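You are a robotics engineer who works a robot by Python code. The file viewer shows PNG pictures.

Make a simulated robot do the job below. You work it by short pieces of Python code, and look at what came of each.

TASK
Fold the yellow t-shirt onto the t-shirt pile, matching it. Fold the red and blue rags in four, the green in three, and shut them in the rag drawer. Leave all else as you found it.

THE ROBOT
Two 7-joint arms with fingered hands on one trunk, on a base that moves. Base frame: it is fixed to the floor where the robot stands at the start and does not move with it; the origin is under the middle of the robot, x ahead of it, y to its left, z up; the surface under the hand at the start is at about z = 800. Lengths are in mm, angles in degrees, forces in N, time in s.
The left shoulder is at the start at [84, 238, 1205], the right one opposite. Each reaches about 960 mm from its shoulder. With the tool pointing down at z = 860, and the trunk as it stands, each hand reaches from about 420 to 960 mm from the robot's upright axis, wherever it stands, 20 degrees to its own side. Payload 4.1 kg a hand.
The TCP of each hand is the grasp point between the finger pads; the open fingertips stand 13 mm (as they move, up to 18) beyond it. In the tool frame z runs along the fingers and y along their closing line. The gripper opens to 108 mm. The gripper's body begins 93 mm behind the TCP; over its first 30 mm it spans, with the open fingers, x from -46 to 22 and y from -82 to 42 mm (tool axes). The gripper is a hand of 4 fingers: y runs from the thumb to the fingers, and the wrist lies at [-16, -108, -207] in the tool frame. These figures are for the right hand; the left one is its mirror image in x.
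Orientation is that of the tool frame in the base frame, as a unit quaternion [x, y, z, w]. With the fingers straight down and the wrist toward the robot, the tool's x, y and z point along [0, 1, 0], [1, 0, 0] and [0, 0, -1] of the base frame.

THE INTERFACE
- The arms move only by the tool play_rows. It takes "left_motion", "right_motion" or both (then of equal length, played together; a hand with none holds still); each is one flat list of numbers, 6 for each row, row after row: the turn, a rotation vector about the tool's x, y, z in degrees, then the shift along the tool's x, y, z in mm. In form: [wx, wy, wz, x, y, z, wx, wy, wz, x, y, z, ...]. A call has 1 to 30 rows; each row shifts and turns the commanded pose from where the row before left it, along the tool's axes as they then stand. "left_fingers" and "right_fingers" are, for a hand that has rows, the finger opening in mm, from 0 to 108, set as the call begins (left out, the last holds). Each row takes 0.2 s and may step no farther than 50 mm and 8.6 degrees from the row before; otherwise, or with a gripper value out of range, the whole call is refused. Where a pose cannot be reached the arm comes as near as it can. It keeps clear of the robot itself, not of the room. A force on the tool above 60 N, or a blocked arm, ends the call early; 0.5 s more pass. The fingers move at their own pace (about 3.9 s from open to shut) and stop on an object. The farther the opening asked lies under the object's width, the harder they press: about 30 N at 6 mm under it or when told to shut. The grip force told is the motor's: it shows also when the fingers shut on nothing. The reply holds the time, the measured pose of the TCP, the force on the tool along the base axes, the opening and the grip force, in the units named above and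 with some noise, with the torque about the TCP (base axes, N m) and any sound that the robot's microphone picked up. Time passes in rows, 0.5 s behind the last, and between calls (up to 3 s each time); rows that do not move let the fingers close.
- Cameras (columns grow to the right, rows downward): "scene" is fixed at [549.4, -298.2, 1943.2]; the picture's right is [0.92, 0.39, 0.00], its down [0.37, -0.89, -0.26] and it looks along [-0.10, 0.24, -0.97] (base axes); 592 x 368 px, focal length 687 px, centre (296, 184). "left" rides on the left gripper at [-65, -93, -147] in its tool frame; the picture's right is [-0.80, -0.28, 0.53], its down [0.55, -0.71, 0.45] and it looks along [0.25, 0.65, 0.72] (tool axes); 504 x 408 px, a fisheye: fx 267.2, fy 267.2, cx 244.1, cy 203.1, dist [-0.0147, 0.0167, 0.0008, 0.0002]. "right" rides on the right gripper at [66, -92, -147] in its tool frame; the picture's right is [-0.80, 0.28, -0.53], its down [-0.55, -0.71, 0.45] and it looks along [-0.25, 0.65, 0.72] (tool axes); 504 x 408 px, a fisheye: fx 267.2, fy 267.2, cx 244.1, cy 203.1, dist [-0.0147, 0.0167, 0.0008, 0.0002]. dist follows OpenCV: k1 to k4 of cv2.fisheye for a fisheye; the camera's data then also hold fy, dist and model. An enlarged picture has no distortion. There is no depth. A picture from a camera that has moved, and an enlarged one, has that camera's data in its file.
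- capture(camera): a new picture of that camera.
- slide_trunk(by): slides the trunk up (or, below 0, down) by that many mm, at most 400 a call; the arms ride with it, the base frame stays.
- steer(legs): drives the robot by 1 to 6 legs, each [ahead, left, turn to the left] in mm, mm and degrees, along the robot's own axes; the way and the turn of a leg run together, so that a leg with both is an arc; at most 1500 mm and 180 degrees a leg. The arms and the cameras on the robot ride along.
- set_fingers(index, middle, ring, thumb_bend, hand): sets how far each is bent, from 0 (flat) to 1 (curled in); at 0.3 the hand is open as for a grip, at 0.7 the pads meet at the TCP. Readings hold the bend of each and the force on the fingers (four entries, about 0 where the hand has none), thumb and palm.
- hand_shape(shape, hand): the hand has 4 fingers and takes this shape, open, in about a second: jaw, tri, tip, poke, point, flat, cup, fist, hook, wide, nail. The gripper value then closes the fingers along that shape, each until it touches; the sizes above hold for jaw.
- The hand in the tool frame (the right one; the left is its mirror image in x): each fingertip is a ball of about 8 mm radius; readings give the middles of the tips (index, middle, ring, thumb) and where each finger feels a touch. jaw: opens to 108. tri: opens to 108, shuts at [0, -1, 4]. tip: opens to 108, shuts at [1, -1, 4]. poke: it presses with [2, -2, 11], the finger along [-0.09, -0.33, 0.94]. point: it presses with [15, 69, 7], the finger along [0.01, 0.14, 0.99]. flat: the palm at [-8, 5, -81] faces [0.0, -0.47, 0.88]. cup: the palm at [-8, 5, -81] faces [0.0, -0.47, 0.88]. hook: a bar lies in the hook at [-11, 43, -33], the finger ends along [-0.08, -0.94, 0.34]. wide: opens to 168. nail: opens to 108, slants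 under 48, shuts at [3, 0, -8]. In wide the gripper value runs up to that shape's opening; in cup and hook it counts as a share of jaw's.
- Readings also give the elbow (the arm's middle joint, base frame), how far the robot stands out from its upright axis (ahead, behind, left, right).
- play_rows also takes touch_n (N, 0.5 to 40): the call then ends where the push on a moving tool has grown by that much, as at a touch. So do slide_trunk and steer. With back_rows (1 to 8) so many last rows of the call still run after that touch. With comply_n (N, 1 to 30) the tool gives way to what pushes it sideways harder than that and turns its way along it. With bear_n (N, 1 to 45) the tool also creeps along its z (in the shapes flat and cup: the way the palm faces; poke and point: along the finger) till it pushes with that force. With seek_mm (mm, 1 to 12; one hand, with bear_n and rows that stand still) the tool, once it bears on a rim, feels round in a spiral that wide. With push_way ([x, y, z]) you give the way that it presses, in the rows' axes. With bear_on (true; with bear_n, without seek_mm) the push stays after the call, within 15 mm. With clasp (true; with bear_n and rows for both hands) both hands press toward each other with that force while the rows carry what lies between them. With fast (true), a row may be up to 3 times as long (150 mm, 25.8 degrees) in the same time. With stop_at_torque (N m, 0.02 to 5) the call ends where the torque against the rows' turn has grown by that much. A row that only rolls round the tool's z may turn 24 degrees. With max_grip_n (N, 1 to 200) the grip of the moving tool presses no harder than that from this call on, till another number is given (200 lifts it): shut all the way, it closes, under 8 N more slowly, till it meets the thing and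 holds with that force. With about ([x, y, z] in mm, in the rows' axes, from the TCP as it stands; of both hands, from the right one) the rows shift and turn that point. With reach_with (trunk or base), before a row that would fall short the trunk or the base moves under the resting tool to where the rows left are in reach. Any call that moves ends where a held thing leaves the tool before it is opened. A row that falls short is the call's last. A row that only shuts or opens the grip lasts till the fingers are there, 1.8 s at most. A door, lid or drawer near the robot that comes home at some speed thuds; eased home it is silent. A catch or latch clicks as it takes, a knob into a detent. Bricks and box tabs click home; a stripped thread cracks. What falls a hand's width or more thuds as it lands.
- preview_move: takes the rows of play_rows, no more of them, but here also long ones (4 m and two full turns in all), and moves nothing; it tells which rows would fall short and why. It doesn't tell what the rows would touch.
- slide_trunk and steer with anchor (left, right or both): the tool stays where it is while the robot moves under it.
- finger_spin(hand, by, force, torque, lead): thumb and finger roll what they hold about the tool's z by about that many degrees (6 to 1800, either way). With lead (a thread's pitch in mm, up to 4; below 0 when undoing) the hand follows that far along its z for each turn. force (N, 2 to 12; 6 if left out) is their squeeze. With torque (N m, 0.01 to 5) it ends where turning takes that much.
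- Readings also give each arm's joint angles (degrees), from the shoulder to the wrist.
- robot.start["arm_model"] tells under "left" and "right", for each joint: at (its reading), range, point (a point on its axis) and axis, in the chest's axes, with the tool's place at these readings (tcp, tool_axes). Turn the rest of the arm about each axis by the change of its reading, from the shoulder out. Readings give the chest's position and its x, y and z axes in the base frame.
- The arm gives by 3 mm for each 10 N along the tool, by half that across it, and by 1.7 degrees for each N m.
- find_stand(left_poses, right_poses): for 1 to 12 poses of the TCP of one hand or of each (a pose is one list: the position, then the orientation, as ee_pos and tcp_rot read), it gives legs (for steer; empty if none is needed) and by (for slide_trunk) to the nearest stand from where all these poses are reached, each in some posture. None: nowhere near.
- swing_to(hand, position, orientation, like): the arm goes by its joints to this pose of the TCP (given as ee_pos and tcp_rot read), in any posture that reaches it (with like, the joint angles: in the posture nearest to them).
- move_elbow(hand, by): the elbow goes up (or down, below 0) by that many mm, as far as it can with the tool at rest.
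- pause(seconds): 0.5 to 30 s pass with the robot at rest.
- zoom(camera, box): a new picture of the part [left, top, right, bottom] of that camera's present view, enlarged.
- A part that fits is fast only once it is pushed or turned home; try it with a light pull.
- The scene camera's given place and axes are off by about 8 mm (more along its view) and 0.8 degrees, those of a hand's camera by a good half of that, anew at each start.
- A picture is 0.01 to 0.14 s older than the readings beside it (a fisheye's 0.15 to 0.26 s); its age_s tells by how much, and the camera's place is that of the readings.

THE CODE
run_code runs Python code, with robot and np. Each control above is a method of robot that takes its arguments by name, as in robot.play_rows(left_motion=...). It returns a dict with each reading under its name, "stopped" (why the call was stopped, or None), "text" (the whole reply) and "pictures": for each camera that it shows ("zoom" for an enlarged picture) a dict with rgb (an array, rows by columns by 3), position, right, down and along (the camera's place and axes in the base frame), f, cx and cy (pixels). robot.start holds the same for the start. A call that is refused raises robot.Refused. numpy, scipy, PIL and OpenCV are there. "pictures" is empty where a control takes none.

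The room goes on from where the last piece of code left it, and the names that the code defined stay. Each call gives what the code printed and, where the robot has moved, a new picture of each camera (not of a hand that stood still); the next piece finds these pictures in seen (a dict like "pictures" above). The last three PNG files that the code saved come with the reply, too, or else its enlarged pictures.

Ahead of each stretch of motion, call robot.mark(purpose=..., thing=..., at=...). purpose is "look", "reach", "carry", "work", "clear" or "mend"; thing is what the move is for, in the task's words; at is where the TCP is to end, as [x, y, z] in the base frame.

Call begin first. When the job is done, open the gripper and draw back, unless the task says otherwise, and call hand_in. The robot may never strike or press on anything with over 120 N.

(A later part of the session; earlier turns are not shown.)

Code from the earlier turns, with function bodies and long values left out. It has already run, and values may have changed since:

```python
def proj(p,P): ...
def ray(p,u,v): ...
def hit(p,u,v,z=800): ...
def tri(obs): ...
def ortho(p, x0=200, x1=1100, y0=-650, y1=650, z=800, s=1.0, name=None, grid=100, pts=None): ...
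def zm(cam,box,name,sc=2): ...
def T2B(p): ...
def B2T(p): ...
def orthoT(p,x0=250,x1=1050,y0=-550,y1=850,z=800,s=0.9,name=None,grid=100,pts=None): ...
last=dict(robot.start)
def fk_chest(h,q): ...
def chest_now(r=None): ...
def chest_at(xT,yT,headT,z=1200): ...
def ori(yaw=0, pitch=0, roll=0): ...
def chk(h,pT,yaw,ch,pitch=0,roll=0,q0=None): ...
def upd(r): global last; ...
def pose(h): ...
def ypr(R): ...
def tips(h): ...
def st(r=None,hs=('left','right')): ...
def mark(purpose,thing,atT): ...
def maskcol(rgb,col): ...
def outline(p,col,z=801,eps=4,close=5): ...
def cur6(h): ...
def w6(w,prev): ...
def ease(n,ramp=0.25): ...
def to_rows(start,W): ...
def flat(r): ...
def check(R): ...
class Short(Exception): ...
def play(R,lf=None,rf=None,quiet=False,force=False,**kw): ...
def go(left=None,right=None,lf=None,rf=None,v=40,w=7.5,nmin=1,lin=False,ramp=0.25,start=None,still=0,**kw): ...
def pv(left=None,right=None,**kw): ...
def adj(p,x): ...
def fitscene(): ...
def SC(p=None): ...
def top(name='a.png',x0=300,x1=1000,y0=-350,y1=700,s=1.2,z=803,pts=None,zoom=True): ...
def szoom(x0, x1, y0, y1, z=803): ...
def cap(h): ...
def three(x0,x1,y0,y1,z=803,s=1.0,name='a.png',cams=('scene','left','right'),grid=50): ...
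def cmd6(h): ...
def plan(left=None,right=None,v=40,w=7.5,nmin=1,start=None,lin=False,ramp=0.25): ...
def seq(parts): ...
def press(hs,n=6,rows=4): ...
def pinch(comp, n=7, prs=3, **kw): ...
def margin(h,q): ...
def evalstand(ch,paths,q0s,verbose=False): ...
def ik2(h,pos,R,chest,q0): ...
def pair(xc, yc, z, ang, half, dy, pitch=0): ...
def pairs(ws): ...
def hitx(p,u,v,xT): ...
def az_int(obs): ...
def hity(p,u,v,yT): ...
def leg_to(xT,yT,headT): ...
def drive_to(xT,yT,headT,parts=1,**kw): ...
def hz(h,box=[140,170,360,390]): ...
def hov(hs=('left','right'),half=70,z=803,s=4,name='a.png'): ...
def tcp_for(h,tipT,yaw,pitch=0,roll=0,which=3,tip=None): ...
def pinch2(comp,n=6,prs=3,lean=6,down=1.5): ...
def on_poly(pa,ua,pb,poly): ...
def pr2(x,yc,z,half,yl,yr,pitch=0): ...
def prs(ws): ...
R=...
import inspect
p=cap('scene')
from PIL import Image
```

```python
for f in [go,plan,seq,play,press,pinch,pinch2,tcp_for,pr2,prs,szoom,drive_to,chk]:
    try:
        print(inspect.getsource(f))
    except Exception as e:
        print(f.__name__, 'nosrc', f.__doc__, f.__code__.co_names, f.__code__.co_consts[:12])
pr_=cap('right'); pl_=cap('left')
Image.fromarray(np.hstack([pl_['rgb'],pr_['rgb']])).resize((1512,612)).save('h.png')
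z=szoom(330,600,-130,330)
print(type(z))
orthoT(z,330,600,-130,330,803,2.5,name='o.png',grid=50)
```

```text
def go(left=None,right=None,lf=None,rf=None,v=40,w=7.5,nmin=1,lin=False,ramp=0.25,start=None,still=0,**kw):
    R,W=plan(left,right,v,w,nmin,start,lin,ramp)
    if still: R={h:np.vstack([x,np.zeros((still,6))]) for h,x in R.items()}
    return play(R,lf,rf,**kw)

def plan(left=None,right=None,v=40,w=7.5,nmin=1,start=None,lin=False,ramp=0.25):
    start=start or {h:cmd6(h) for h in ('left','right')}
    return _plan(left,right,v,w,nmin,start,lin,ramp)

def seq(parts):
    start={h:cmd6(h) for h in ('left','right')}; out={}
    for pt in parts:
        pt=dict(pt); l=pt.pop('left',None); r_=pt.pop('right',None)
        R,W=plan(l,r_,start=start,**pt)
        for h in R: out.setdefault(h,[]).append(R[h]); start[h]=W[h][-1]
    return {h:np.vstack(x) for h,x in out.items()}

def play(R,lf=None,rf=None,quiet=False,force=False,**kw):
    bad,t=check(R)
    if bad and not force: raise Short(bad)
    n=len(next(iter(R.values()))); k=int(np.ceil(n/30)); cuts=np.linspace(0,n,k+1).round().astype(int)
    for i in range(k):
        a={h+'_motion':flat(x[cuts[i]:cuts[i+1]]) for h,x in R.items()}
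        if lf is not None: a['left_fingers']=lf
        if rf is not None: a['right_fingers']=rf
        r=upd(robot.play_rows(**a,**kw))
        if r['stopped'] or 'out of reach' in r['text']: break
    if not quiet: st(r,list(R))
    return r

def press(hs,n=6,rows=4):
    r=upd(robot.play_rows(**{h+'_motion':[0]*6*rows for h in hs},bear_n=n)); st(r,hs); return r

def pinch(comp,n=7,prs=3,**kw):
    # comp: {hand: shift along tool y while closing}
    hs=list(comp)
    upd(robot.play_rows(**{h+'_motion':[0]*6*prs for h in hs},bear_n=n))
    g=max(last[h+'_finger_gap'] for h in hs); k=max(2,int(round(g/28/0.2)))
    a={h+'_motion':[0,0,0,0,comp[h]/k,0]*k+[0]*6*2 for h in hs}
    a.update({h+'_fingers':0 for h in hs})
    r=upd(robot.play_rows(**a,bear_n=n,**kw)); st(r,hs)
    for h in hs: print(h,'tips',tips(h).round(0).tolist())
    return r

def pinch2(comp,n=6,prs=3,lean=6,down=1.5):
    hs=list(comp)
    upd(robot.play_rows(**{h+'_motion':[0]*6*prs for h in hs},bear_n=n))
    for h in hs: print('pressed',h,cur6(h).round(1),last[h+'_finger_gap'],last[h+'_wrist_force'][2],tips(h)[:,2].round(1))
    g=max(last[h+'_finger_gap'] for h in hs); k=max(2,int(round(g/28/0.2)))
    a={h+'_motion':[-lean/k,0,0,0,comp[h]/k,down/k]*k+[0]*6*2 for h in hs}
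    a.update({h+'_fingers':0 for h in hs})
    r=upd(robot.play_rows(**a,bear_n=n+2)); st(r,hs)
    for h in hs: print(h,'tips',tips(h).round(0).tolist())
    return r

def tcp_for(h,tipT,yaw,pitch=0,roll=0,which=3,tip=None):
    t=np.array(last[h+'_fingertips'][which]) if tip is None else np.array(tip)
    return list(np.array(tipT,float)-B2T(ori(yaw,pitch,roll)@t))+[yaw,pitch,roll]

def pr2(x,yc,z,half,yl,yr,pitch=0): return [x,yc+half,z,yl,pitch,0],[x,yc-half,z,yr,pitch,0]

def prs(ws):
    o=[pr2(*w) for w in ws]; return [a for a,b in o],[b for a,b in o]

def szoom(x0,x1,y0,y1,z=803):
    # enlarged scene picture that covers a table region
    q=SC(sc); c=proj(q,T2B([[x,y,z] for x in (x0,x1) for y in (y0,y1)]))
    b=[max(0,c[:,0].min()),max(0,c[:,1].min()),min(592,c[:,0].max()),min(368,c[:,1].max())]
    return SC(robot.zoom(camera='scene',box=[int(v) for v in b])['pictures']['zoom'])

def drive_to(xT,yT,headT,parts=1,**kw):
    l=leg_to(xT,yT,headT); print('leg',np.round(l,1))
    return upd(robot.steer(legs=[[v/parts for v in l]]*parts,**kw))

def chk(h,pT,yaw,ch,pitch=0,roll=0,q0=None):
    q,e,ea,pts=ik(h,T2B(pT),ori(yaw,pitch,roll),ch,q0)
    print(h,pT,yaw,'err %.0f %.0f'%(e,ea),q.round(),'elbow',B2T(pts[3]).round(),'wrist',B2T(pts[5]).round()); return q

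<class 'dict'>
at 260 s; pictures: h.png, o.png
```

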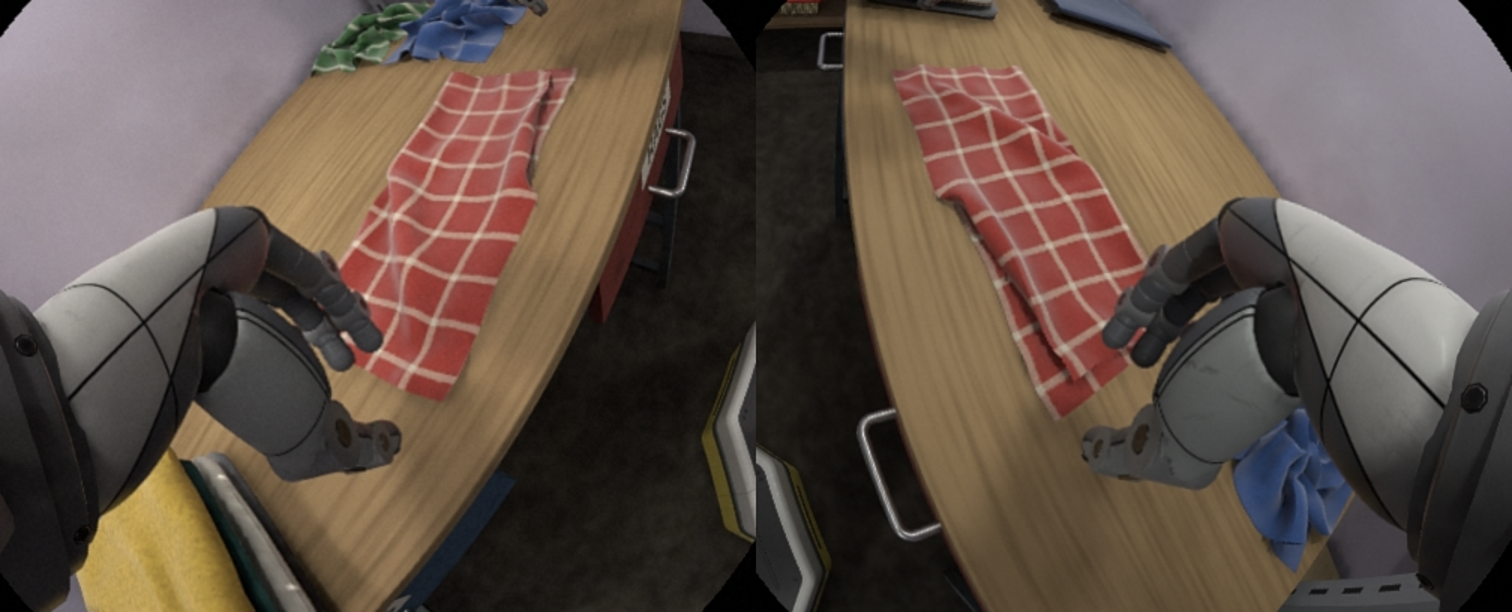

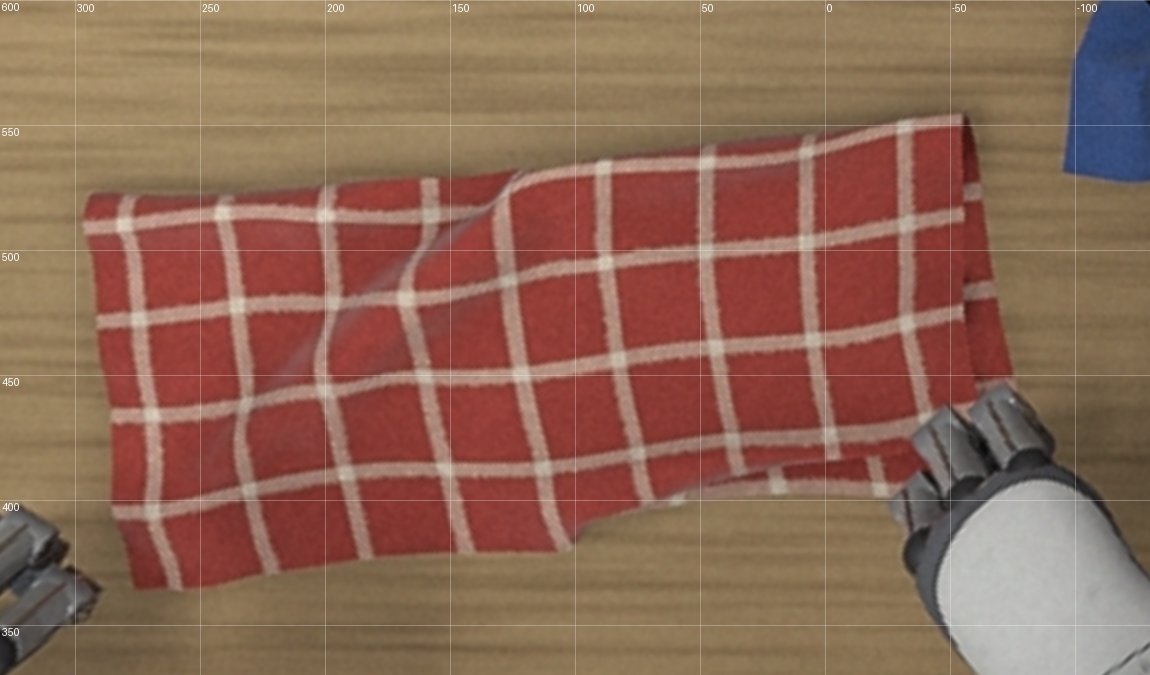

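```python
a=zm('right',[110,110,270,290],'a.png',2)
b=zm('left',[310,30,400,140],'b.png',2)
```

```text
at 260 s; pictures: a.png, b.png
```

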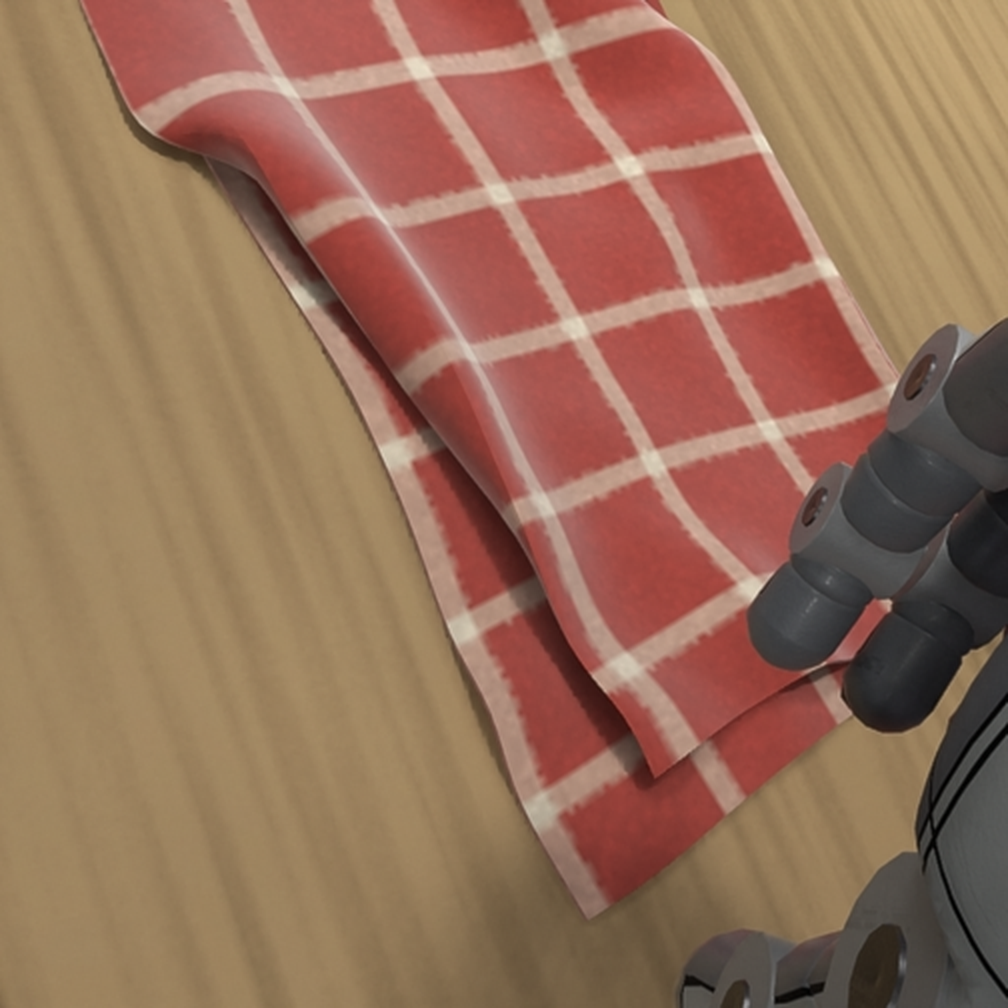

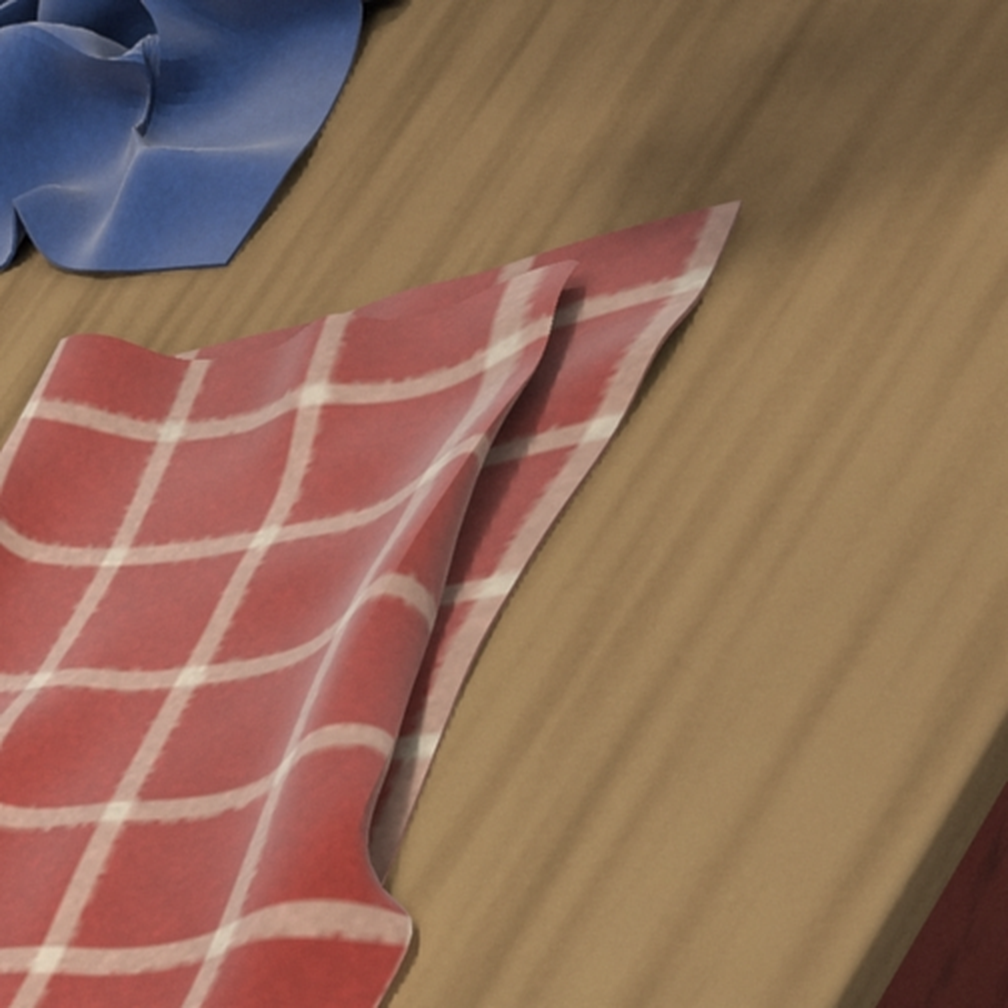

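```python
print(last['text'])
print({k:(v if k not in('text','pictures') else None) for k,v in last.items()}.keys())
for h in ['right']:
    print([j['range'] for j in robot.start['arm_model'][h]['joints']] if 'joints' in robot.start['arm_model'][h] else robot.start['arm_model'][h].keys())
for (bx,by,cz) in [(-230,100,1328),(-230,100,1200),(-300,100,1200),(-300,60,1328)]:
    print('stand',bx,by,cz)
    q=None
    for x in (296,200,100,20):
        q=chk('right',[x,-80,690],0,chest_at(bx,by,0,cz),pitch=45,q0=q)
```

```text
time_s: 260.3
left_ee_pos: [426.9, 171.3, 890.4]
left_tcp_rot: [0.929, 0.369, 0.002, -0.001]
left_wrist_force: [1.5, 1.2, 0.6]
left_ft_torque: [0.1, 0.16, -0.43]
left_finger_gap: 37.6
left_grip_force: 0.1
left_shape: jaw
left_bend: [0.57, 0.57, 0.57, 0.56]
left_finger forces: [0.1, 0.0, 0.0, 0.0, 0.0, 0.1]
left_fingertips: [[-8.9, 25.5, 4.1], [10.1, 26.2, 4.4], [28.8, 26.8, -0.3], [2.1, -27.3, 3.7]]
left_joint angles: [10.8, 69.0, -40.3, 117.9, 43.7, -40.6, 22.0]
left_elbow: [127.0, 497.0, 1181.0]
right_ee_pos: [358.8, -197.9, 891.0]
right_tcp_rot: [0.548, 0.837, -0.003, -0.001]
right_wrist_force: [0.8, -1.0, 0.0]
right_ft_torque: [0.1, 0.1, -0.11]
right_finger_gap: 39.2
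right_grip_force: 0.0
right_shape: jaw
right_bend: [0.55, 0.56, 0.55, 0.55]
right_finger forces: [0.0, 0.0, 0.1, 0.0, 0.0, 0.1]
right_fingertips: [[9.8, 28.0, 4.8], [-9.7, 27.2, 3.6], [-28.1, 28.6, 0.8], [-1.6, -28.6, 3.4]]
right_joint angles: [68.4, 40.7, -104.0, 109.2, 19.1, -43.1, 79.6]
right_elbow: [112.0, -524.0, 1244.0]
left joints allow a turn about the tool's z of: [210.0, -150.0]
right joints allow a turn about the tool's z of: [120.0, -240.0]
trunk travel left (down, up): [-835.0, 105.0]
robot x, y, heading: [-182.3, -21.3, -16.7]
stands out: [640.0, 290.0, 670.0, 470.0]
chest position: [-176.0, -22.5, 1328.0]
chest axes: [[0.9577, -0.2877, -0.0035], [0.2877, 0.9577, -0.0012], [0.0037, 0.0002, 1.0]]
dict_keys(['stopped', 'text', 'time_s', 'left_ee_pos', 'left_tcp_rot', 'left_wrist_force', 'left_ft_torque', 'left_finger_gap', 'left_grip_force', 'left_shape', 'left_bend', 'left_finger forces', 'left_fingertips', 'left_joint angles', 'left_elbow', 'right_ee_pos', 'right_tcp_rot', 'right_wrist_force', 'right_ft_torque', 'right_finger_gap', 'right_grip_force', 'right_shape', 'right_bend', 'right_finger forces', 'right_fingertips', 'right_joint angles', 'right_elbow', 'trunk travel left (down, up)', 'robot x, y, heading', 'stands out', 'chest position', 'chest axes', 'pictures', 'arm_model', 'right hand out of reach, approached as far as the arm can', "left joints allow a turn about the tool's z of", "right joints allow a turn about the tool's z of", 'right_touch', 'left_mean force', 'right_mean force', 'the left forearm leant on something, up to 21 N', 'the left forearm leant on something, up to 22 N', 'the left forearm leant on something, up to 19 N', 'the left forearm leant on something, up to 6 N', 'cut short', 'left_touch', 'stopped in row 1 (left hand)'])
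dict_keys(['at', 'range', 'point', 'axis', 'slides', 'tcp', 'tool_axes'])
stand -230 100 1328
Traceback (most recent call last):
  File "code93", line 9, in <module>
    q=chk('right',[x,-80,690],0,chest_at(bx,by,0,cz),pitch=45,q0=q)
  File "code6", line 42, in chk
    q,e,ea,pts=ik(h,T2B(pT),ori(yaw,pitch,roll),ch,q0)
               ~~^^^^^^^^^^^^^^^^^^^^^^^^^^^^^^^^^^^^^
  File "code52", line 8, in ik2
    s=least_squares(f,q0,bounds=(rg[:,0],rg[:,1]),max_nfev=60)
ValueError: Initial guess is outside of provided bounds
at 260 s; pictures: none, as the robot has not moved
```

```python
for (bx,by,cz,pt) in [(-230,100,1328,45),(-230,100,1200,45),(-300,100,1200,45),(-300,60,1328,45),(-300,100,1200,55)]:
    print('stand',bx,by,cz,pt)
    q=last['right_joint angles']
    for x in (296,200,100,20):
        q=chk('right',[x,-80,690],0,chest_at(bx,by,0,cz),pitch=pt,q0=q)
# column extent from the scene picture
q=SC(cap('scene'))
for uv in [(95,99),(30,167),(60,57)]:
    for z in (330,400,700):
        print(uv,z,B2T(hit(q,uv,z)).round())
```

```text
stand -230 100 1328 45
right [296, -80, 690] 0 err 0 0 [  29.   30. -107.   63.  -57.  -78.  150.] elbow [  26. -291. 1025.] wrist [ 73. -96. 760.]
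right [200, -80, 690] 0 err 0 0 [  22.   32. -109.   71.  -61.  -87.  146.] elbow [ -17. -311. 1014.] wrist [-23. -96. 760.]
right [100, -80, 690] 0 err 0 0 [  12.   34. -106.   74.  -70.  -92.  143.] elbow [ -86. -324.  999.] wrist [-123.  -96.  760.]
right [20, -80, 690] 0 err 0 0 [   1.   34. -101.   73.  -81.  -93.  142.] elbow [-156. -327.  993.] wrist [-203.  -96.  760.]
stand -230 100 1200 45
right [296, -80, 690] 0 err 0 0 [  39.   42. -111.   94.  -50.  -88.  136.] elbow [  69. -354.  972.] wrist [ 73. -96. 760.]
right [200, -80, 690] 0 err 0 0 [  27.   44. -107.  100.  -61.  -93.  130.] elbow [   3. -374.  941.] wrist [-23. -96. 760.]
right [100, -80, 690] 0 err 0 0 [  12.   45. -102.  103.  -74.  -94.  125.] elbow [ -89. -388.  916.] wrist [-123.  -96.  760.]
right [20, -80, 690] 0 err 0 0 [ -1.  45. -97. 103. -85. -93. 123.] elbow [-168. -390.  910.] wrist [-203.  -96.  760.]
stand -300 100 1200 45
right [296, -80, 690] 0 err 0 0 [  42.   41. -107.   86.  -47.  -79.  139.] elbow [  22. -340.  981.] wrist [ 73. -96. 760.]
right [200, -80, 690] 0 err 0 0 [  36.   43. -110.   96.  -53.  -90.  135.] elbow [ -16. -359.  964.] wrist [-23. -96. 760.]
right [100, -80, 690] 0 err 0 0 [  22.   45. -105.  101.  -65.  -93.  128.] elbow [ -94. -379.  931.] wrist [-123.  -96.  760.]
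right [20, -80, 690] 0 err 0 0 [  10.   45. -101.  103.  -76.  -93.  124.] elbow [-171. -389.  914.] wrist [-203.  -96.  760.]
stand -300 60 1328 45
right [296, -80, 690] 0 err 0 0 [  37.   22. -115.   53.  -44.  -75.  154.] elbow [   6. -273. 1035.] wrist [ 73. -96. 760.]
right [200, -80, 690] 0 err 0 0 [  31.   26. -115.   65.  -50.  -86.  148.] elbow [ -31. -304. 1021.] wrist [-23. -96. 760.]
right [100, -80, 690] 0 err 0 0 [  22.   28. -112.   71.  -59.  -92.  143.] elbow [ -91. -325. 1000.] wrist [-123.  -96.  760.]
right [20, -80, 690] 0 err 0 0 [  11.   29. -106.   73.  -70.  -94.  140.] elbow [-161. -337.  985.] wrist [-203.  -96.  760.]
stand -300 100 1200 55
right [296, -80, 690] 0 err 0 0 [  42.   37. -111.   78.  -52.  -88.  145.] elbow [  23. -319.  965.] wrist [ 64. -96. 720.]
right [200, -80, 690] 0 err 0 0 [  31.   40. -106.   87.  -63.  -93.  137.] elbow [ -37. -348.  938.] wrist [-32. -96. 720.]
right [100, -80, 690] 0 err 0 0 [ 17.  42. -99.  93. -76. -94. 131.] elbow [-123. -368.  910.] wrist [-132.  -96.  720.]
right [20, -80, 690] 0 err 0 0 [  4.  43. -94.  94. -87. -93. 128.] elbow [-201. -376.  899.] wrist [-212.  -96.  720.]
Traceback (most recent call last):
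  File "code95", line 10, in <module>
    print(uv,z,B2T(hit(q,uv,z)).round())
                   ~~~^^^^^^^^
  File "code2", line 29, in hit
    d=ray(p,u,v); o=np.array(p['position']); return o+d*(z-o[2])/d[2]
  File "code2", line 19, in ray
    x=(u-p['cx'])/p['f']; y=(v-p['cy'])/p.get('fy',p['f'])
       ~^~~~~~~~
TypeError: unsupported operand type(s) for -: 'tuple' and 'float'
at 260 s; pictures: none, as the robot has not moved
```

```python
for uv in [(95,99),(30,167),(60,57)]:
    for z in (330,400,700):
        print(uv,z,B2T(hit(q if isinstance(q,dict) else SC(cap('scene')),uv[0],uv[1],z)).round())
zm('scene',[0,0,260,260],'a.png',2)
```

```text
(95, 99) 330 [-190.   41.  330.]
(95, 99) 400 [-156.   34.  400.]
(95, 99) 700 [ -6.   3. 700.]
(30, 167) 330 [-190. -188.  330.]
(30, 167) 400 [-155. -186.  400.]
(30, 167) 700 [  -6. -173.  700.]
(60, 57) 330 [-339.   67.  330.]
(60, 57) 400 [-297.   59.  400.]
(60, 57) 700 [-121.   23.  700.]
at 260 s; pictures: a.png
```

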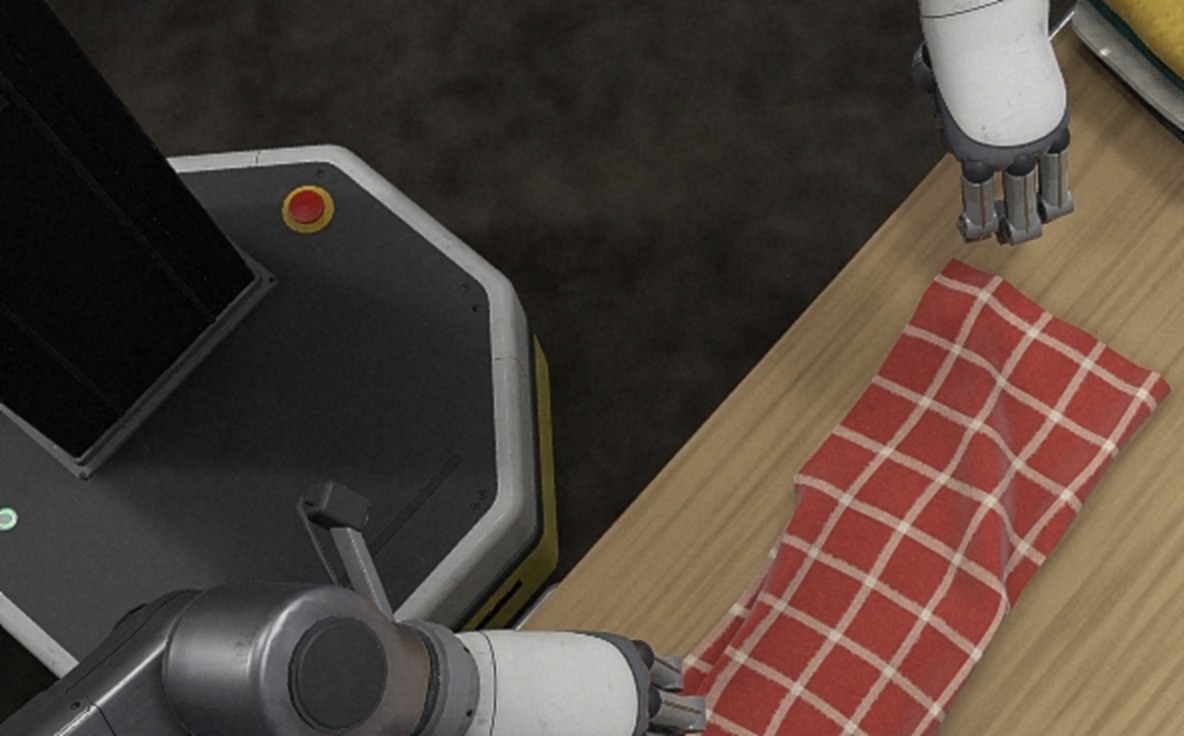

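```python
mark('reach','rag drawer handle',[255,-80,731])
r=drive_to(-230,100,0,anchor='left'); st(r)
print(r['robot x, y, heading'])
r=go(right=[[270,0,870,20,15,0],[235,-70,780,0,40,0],[245,-80,735,0,50,0]],rf=34,v=40)
print(last['right_joint angles'],B2T(last['right_elbow']))
zm('right',[120,120,400,400],'a.png',2)
```

```text
leg [-6.150e+01  1.724e+02  1.000e-01]
left T [362.6 282.4 890.5] ypr [-30.2  -0.1   0.3] F [1.1 0.3 0.5] gap 37.6 grip 0.1 ff [0.0, 0.0, 0.0, 0.0, 0.1, 0.0] elb [  22.  581. 1086.] q [ 25.  46. -48. 114.  30. -60.  32.]
right T [340.6  82.5 890.8] ypr [40.1 -0.4 -0.1] F [2.6 0.3 1.4] gap 39.2 grip 0.1 ff [0.0, 0.0, 0.0, 0.0, 0.0, 0.0] elb [ 197. -300. 1244.] q [  68.   41. -104.  109.   19.  -43.   80.]
t 264.6 robot T [-228.  100.] -0.2 chest z 1328.0
[-190.4, 160.8, -16.8]
right T [245.3 -79.7 734.6] ypr [ 0.  50.1  0.1] F [-1.1 -0.4  1.9] gap 34.4 grip 0.0 ff [0.0, 0.0, 0.0, 0.1, 0.1, 0.1] elb [ -23. -329. 1020.] q [ 21.  35. -98.  74. -69. -83. 141.]
t 268.2 robot T [-228.  100.] -0.2 chest z 1328.0
[20.7, 35.0, -97.7, 74.2, -69.3, -83.3, 141.4] [ -22.88771311 -329.26152613 1020.        ]
at 268 s; pictures: scene, right, left, a.png
```

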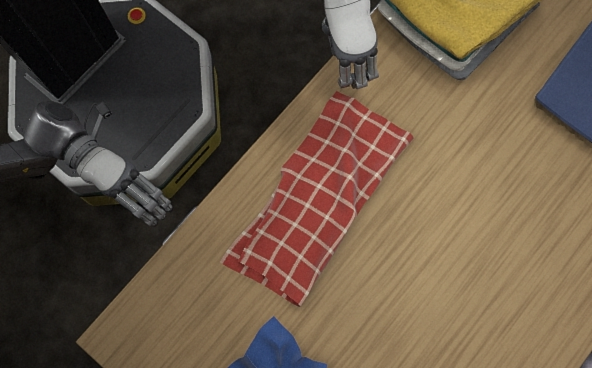

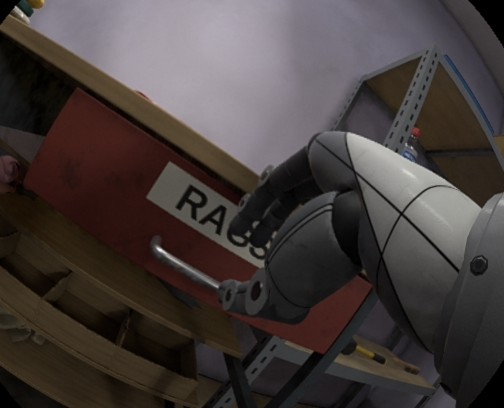

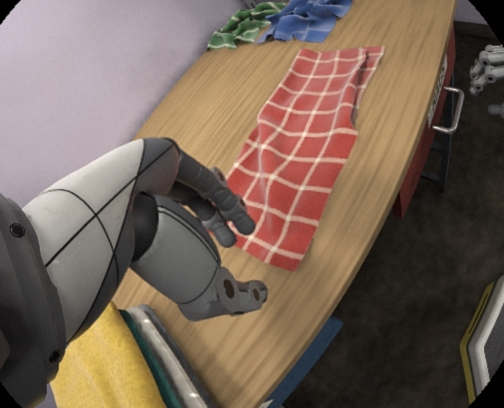

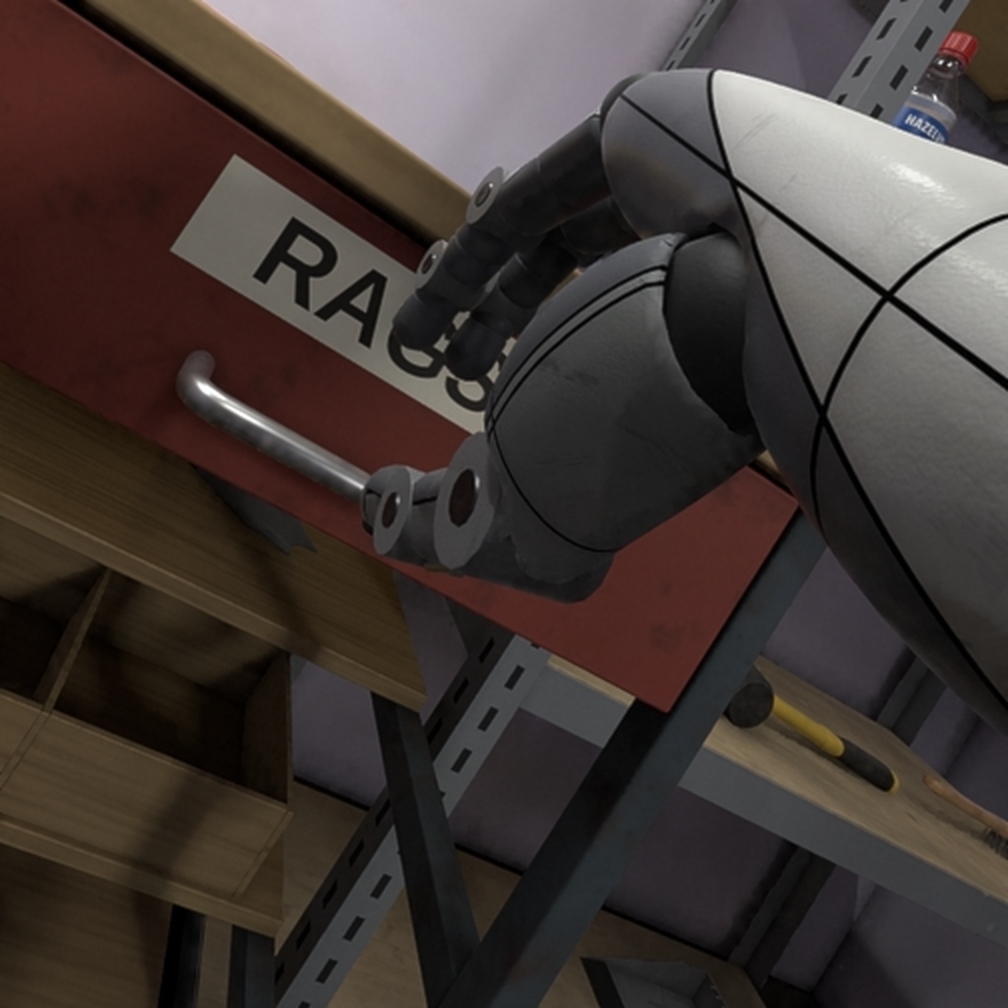

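```python
za=robot.zoom(camera='right',box=[120,120,400,400])['pictures']['zoom']
zb=zm('left',[420,30,504,150],'b.png',2)
print(za['rgb'].shape, zb['rgb'].shape)
from PIL import ImageDraw
def drawpts(p,pts,name,sc=2):
    im=Image.fromarray(p['rgb']).resize((p['rgb'].shape[1]*sc,p['rgb'].shape[0]*sc)); d=ImageDraw.Draw(im)
    for u,v in proj(p,T2B(pts))*sc: d.ellipse([u-3,v-3,u+3,v+3],outline='lime',width=2)
    im.save(name)
P=[[286,y,694] for y in (-129,-105,-80,-55,-30)]+[[320,-30,694],[320,-129,694]]
drawpts(za,P,'a.png'); drawpts(zb,P,'b.png')
```

```text
(504, 504, 3) (504, 504, 3)
at 268 s; pictures: a.png, b.png
```

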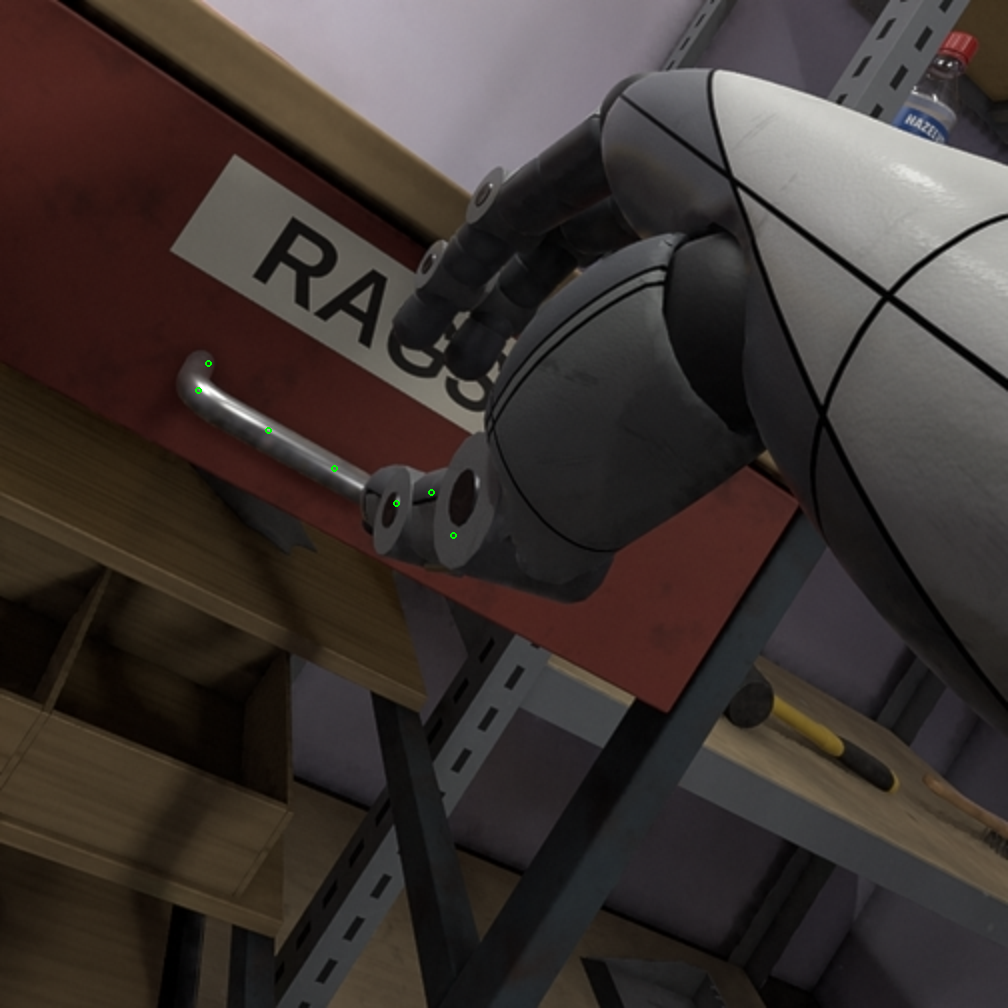

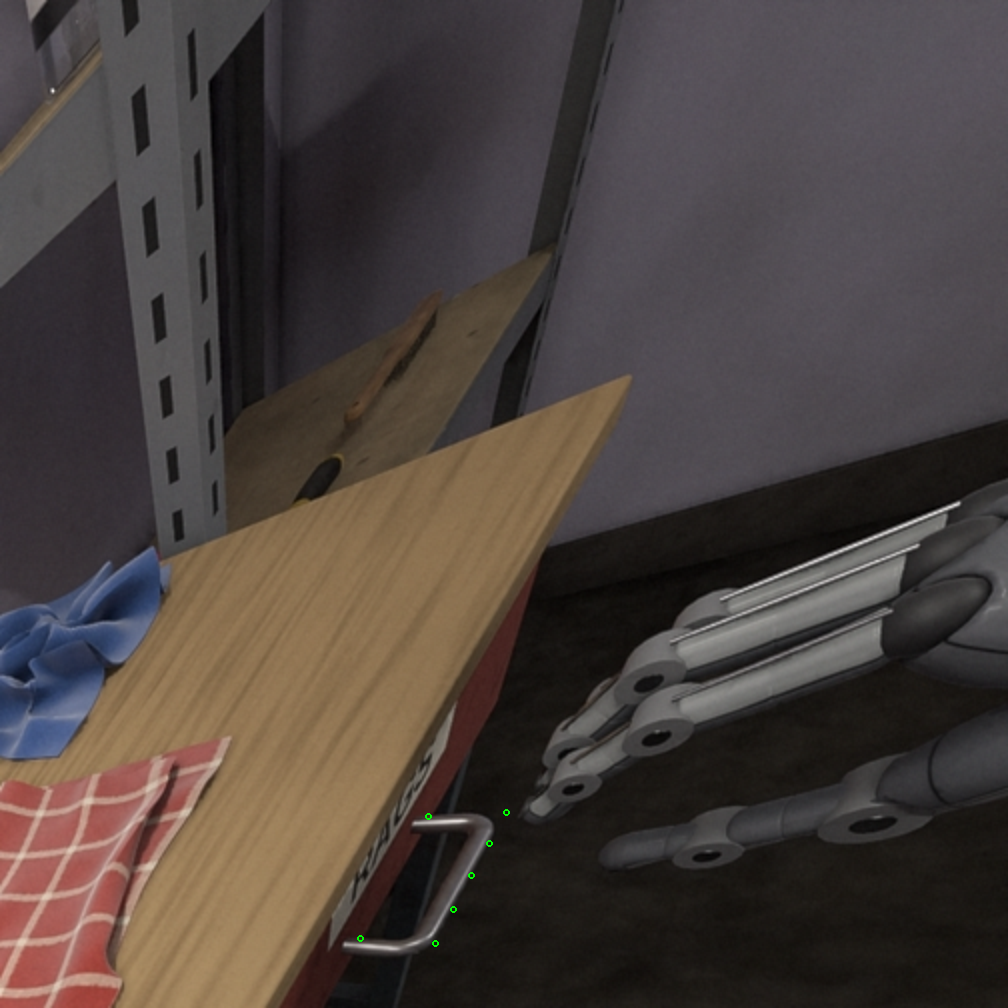

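```python
T=tips('right'); print(T.round(1)); print((proj(zb,T2B(T))*2).round())
X,res=tri([(za,193/2,389/2),(zb,422/2,950/2)]); print(B2T(X),res)
X,res=tri([(za,201/2,362/2),(zb,345/2,945/2)]); print(B2T(X),res)
```

```text
[[ 264.3  -70.7  749.1]
 [ 265.   -90.1  750.9]
 [ 261.4 -107.8  754.1]
 [ 231.2  -81.4  714.1]]
[[559. 800.]
 [575. 767.]
 [604. 731.]
 [644. 841.]]
[290.47043804 -27.87785187 691.7       ] [1. 1.]
[326.3608817  -27.50899668 691.1       ] [0.5 0.5]
at 268 s; pictures: none, as the robot has not moved
```

```python
mark('reach','rag drawer handle',[289,-72,690])
r=go(right=[[289,-72,690,0,50,0]],rf=28,v=16)
r=upd(robot.play_rows(right_motion=[0]*6*2,right_fingers=0)); st(r,['right']); print(tips('right').round(0))
if last['right_grip_force']>10:
    mark('work','rag drawer',[140,-72,690])
    r=go(right=[[140,-72,690,0,50,0]],v=22,comply_n=8)
    print(r['text'][:600])
```

```text
right T [289.3 -72.  690.1] ypr [-0.5 50.1  0.3] F [-1.4  0.2  2.8] gap 28.4 grip 0.0 ff [0.0, 0.1, 0.0, 0.0, 0.0, 0.0] elb [  -9. -282. 1002.] q [ 22.  27. -97.  58. -69. -78. 150.]
t 269.7 robot T [-228.  100.] -0.2 chest z 1328.0
right T [291.8 -72.7 686.2] ypr [-0.5 49.8  0.3] F [ 5.8 -2.6 -3.2] gap 0.8 grip 30.1 ff [15.9, 4.2, 3.0, 0.0, 26.1, 0.0] elb [  -8. -280. 1001.] q [ 22.  27. -97.  57. -68. -78. 150.]
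t 272.0 robot T [-228.  100.] -0.2 chest z 1328.0
[[ 300.  -65.  689.]
 [ 298.  -83.  690.]
 [ 298. -102.  695.]
 [ 291.  -70.  683.]]
right T [140.7 -72.2 686.4] ypr [-0.  51.4 -0.5] F [ 4.1 -1.3 -3.8] gap 0.4 grip 30.0 ff [15.9, 4.7, 2.7, 0.0, 27.7, 0.0] elb [ -93. -302.  985.] q [ 10.  30. -98.  65. -78. -90. 145.]
t 274.3 robot T [-228.  100.] -0.2 chest z 1328.1
time_s: 274.3
left_ee_pos: [428.3, 166.7, 890.2]
left_tcp_rot: [0.93, 0.368, 0.002, -0.002]
left_wrist_force: [1.0, -0.6, 0.6]
left_ft_torque: [0.19, 0.17, -0.13]
left_finger_gap: 37.6
left_grip_force: 0.1
left_shape: jaw
left_bend: [0.57, 0.57, 0.57, 0.56]
left_finger forces: [0.0, 0.1, 0.0, 0.1, 0.0, 0.1]
left_fingertips: [[-8.9, 25.5, 4.1], [10.1, 26.2, 4.4], [28.8, 26.8, -0.3], [2.1, -27.3, 3.7]]
left_joint angles: [25.3, 45.6, -47.9, 113.3, 30.2, -59.8, 31.5]
left_elbow: [187.0, 550.0, 1087.0]
right_ee_pos: [114.2, -109.4, 686.4]
right_tcp_rot: [0.724, 0.537, 0.256, 0.35]
right_wrist_forc
at 274 s; pictures: scene, right
```

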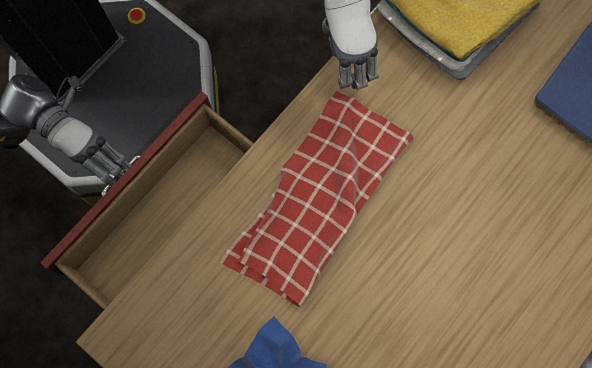

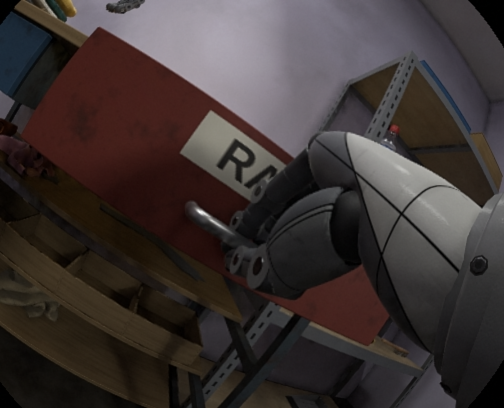

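```python
mark('work','rag drawer',[-30,-72,686])
c=cur6('right')
r=go(right=[[-30,-72,686.4,0,51.4,0]],start={'left':cmd6('left'),'right':c},v=8,touch_n=9)
print(r['stopped'])
```

```text
right T [-29.2 -71.3 686.1] ypr [ 0.1 51.5  0. ] F [ 7.7 -0.4 -3.8] gap 0.4 grip 30.1 ff [17.1, 4.6, 2.5, 0.1, 26.8, 0.0] elb [-196. -297.  979.] q [  -4.   29. -100.   62.  -88. -100.  146.]
t 282.1 robot T [-228.  100.] -0.2 chest z 1327.9
None
at 282 s; pictures: scene, right
```

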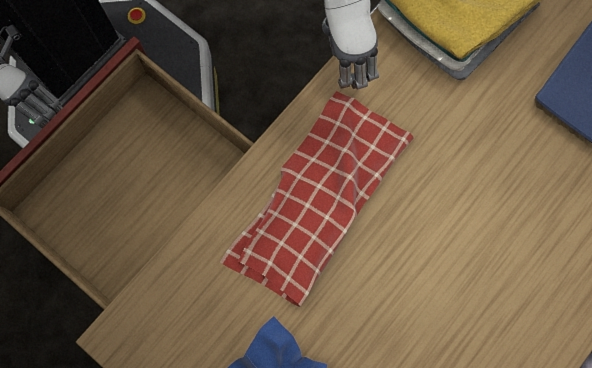

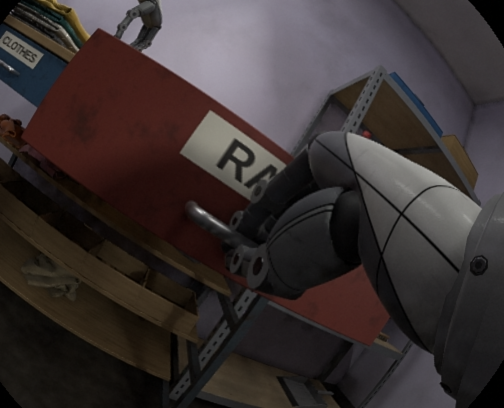

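```python
z1=SC(zm('scene',[0,20,290,330],'a.png',2))
print(z1['rgb'].shape)
orthoT(z1,-60,360,-340,180,760,2,name='o.png',grid=50)
```

```text
(368, 592, 3)
at 282 s; pictures: a.png, o.png
```

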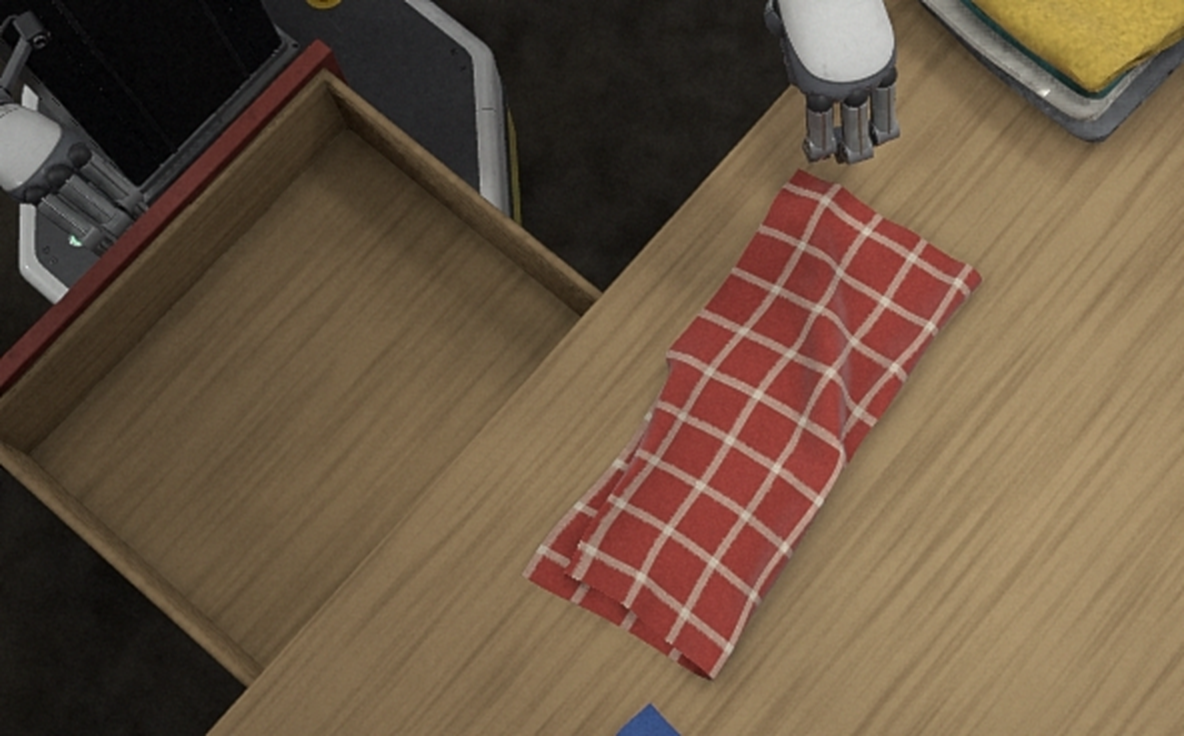

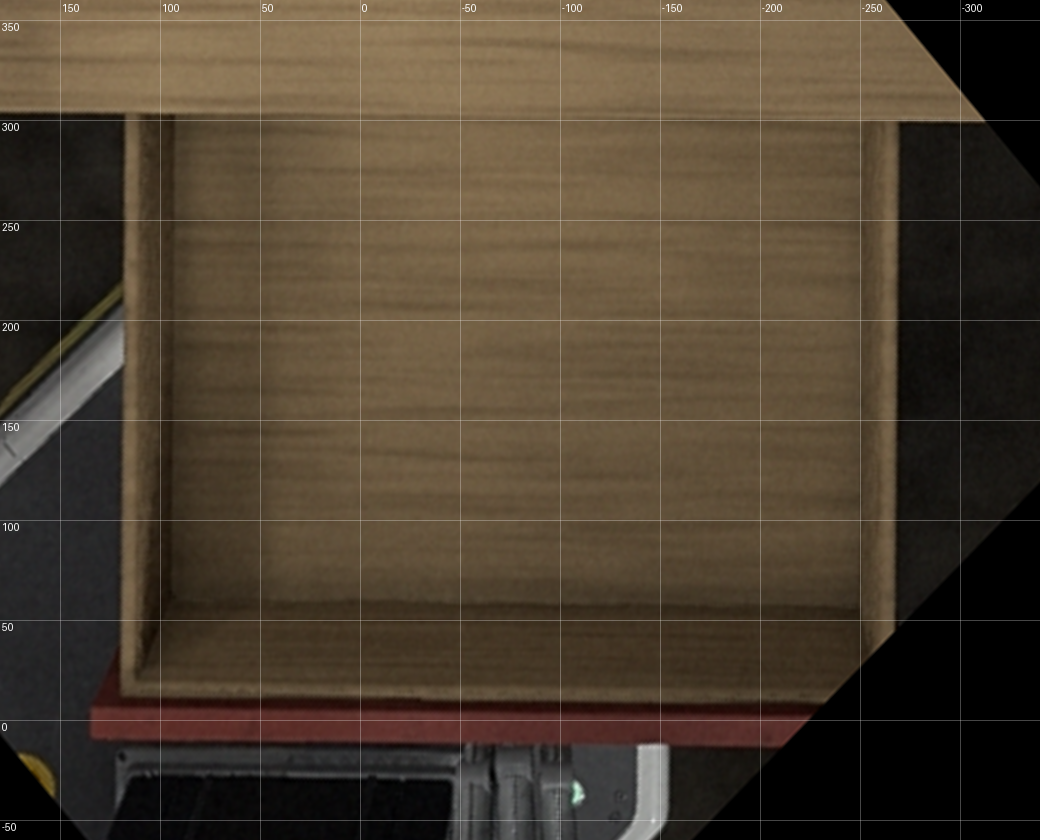

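```python
Rw=[[-48,-78,702,0,49,0],[-60,-105,765,10,36,0],[-15,-105,845,25,22,0],[200,-20,885,65,5,0],[400,90,875,94,0,0],[430,106,845,97,0,0]]
Lw=[[400,270,900,-45,0,0],[480,200,895,-70,0,0],[515,130,875,-82,0,0],[516,119,845,-83,0,0]]
s0={'left':cmd6('left'),'right':cur6('right')}
R,W=plan(Lw,Rw,v=40,start=s0)
print(len(R['left']),check(R))
for h,p,yw in (('left',[516,119,815],-83),('right',[430,106,815],97)):
    chk(h,p,yw,chest_now(),q0=last[h+'_joint angles'])
```

```text
27 ([], 'every row is in reach\nleft fingertips at the last pose, as now bent (base frame): [[515.0, -57.0, 841.0], [534.0, -61.0, 841.0], [552.0, -64.0, 845.0], [535.0, -7.0, 842.0]]\nright fingertips at the last pose, as now bent (base frame): [[430.0, -10.0, 846.0], [449.0, -14.0, 848.0], [466.0, -12.0, 851.0], [436.0, -21.0, 849.0]]')
left [516, 119, 815] -83 err 3 1 [ 64.   5. -47.  21.  90. -57. -75.] elbow [ 204.  278. 1173.] wrist [ 510.  228. 1024.]
right [430, 106, 815] 97 err 0 0 [ 63.  17. -94.  33. -40.  51.  84.] elbow [ 202. -159. 1164.] wrist [4.590e+02 1.000e+00 1.022e+03]
at 282 s; pictures: scene
```

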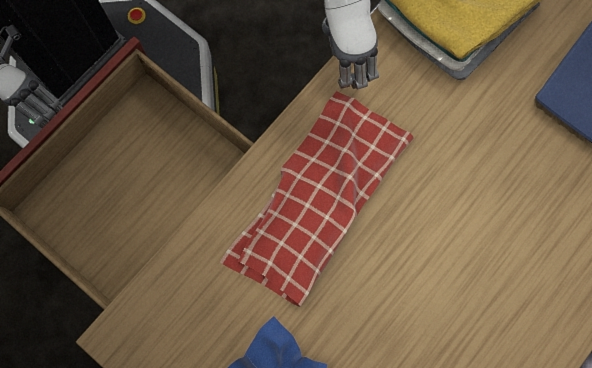

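```python
mark('clear','rag drawer handle',[-48,-78,702])
r=upd(robot.play_rows(right_motion=[0]*6,right_fingers=26)); st(r,['right'])
mark('reach','red rag',[430,106,845])
Rw=[[-48,-78,702,0,49,0],[-60,-105,765,10,36,0],[-15,-105,850,25,22,0],[200,-20,915,65,5,0],[400,90,945,94,0,0],[430,106,945,97,0,0]]
Lw=[[400,270,915,-45,0,0],[480,200,940,-70,0,0],[512,135,945,-82,0,0],[516,119,945,-83,0,0]]
r=go(Lw,Rw,lf=60,rf=60,v=40,start={'left':cmd6('left'),'right':cur6('right')})
if not r['stopped']:
    r=upd(robot.slide_trunk(by=-100)); st(r)
hov()
```

```text
right T [-27.2 -71.6 682.8] ypr [-0.1 51.7  0.1] F [ 0.6 -0.7  3.5] gap 27.2 grip 0.0 ff [0.0, 0.0, 0.0, 0.0, 0.0, 0.1] elb [-195. -295.  978.] q [  -4.   28. -100.   62.  -88. -100.  147.]
t 285.0 robot T [-228.  100.] -0.2 chest z 1328.0
left T [516.3 119.5 945. ] ypr [-82.8   0.3   0. ] F [2.2 1.3 1.9] gap 58.0 grip 0.0 ff [0.0, 0.0, 0.1, 0.1, 0.1, 0.1] elb [ 214.  397. 1194.] q [ 63.  24. -54.  62.  88. -62. -45.]
right T [423.6 108.  951.9] ypr [97.1  0.1  0.2] F [2.4 1.7 1.9] gap 59.2 grip 0.0 ff [0.0, 0.0, 0.0, 0.2, 0.0, 0.0] elb [ 244. -189. 1353.] q [  92.   29. -128.   69.    1.   35.   77.]
t 291.4 robot T [-228.  100.] -0.2 chest z 1325.7
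left T [516.3 119.4 845.9] ypr [-82.8   0.3   0.1] F [1.2 0.6 0.8] gap 58.0 grip 0.1 ff [0.1, 0.1, 0.0, 0.0, 0.0, 0.1] elb [ 215.  396. 1098.] q [ 64.  24. -55.  62.  89. -62. -45.]
right T [423.6 107.7 852.9] ypr [97.1  0.1  0.2] F [0.9 1.  2.3] gap 59.2 grip 0.0 ff [0.0, 0.1, 0.0, 0.1, 0.0, 0.0] elb [ 245. -188. 1256.] q [  92.   28. -128.   69.    2.   35.   76.]
t 293.4 robot T [-228.  100.] -0.2 chest z 1228.0
at 293 s; pictures: scene, right, left, a.png
```

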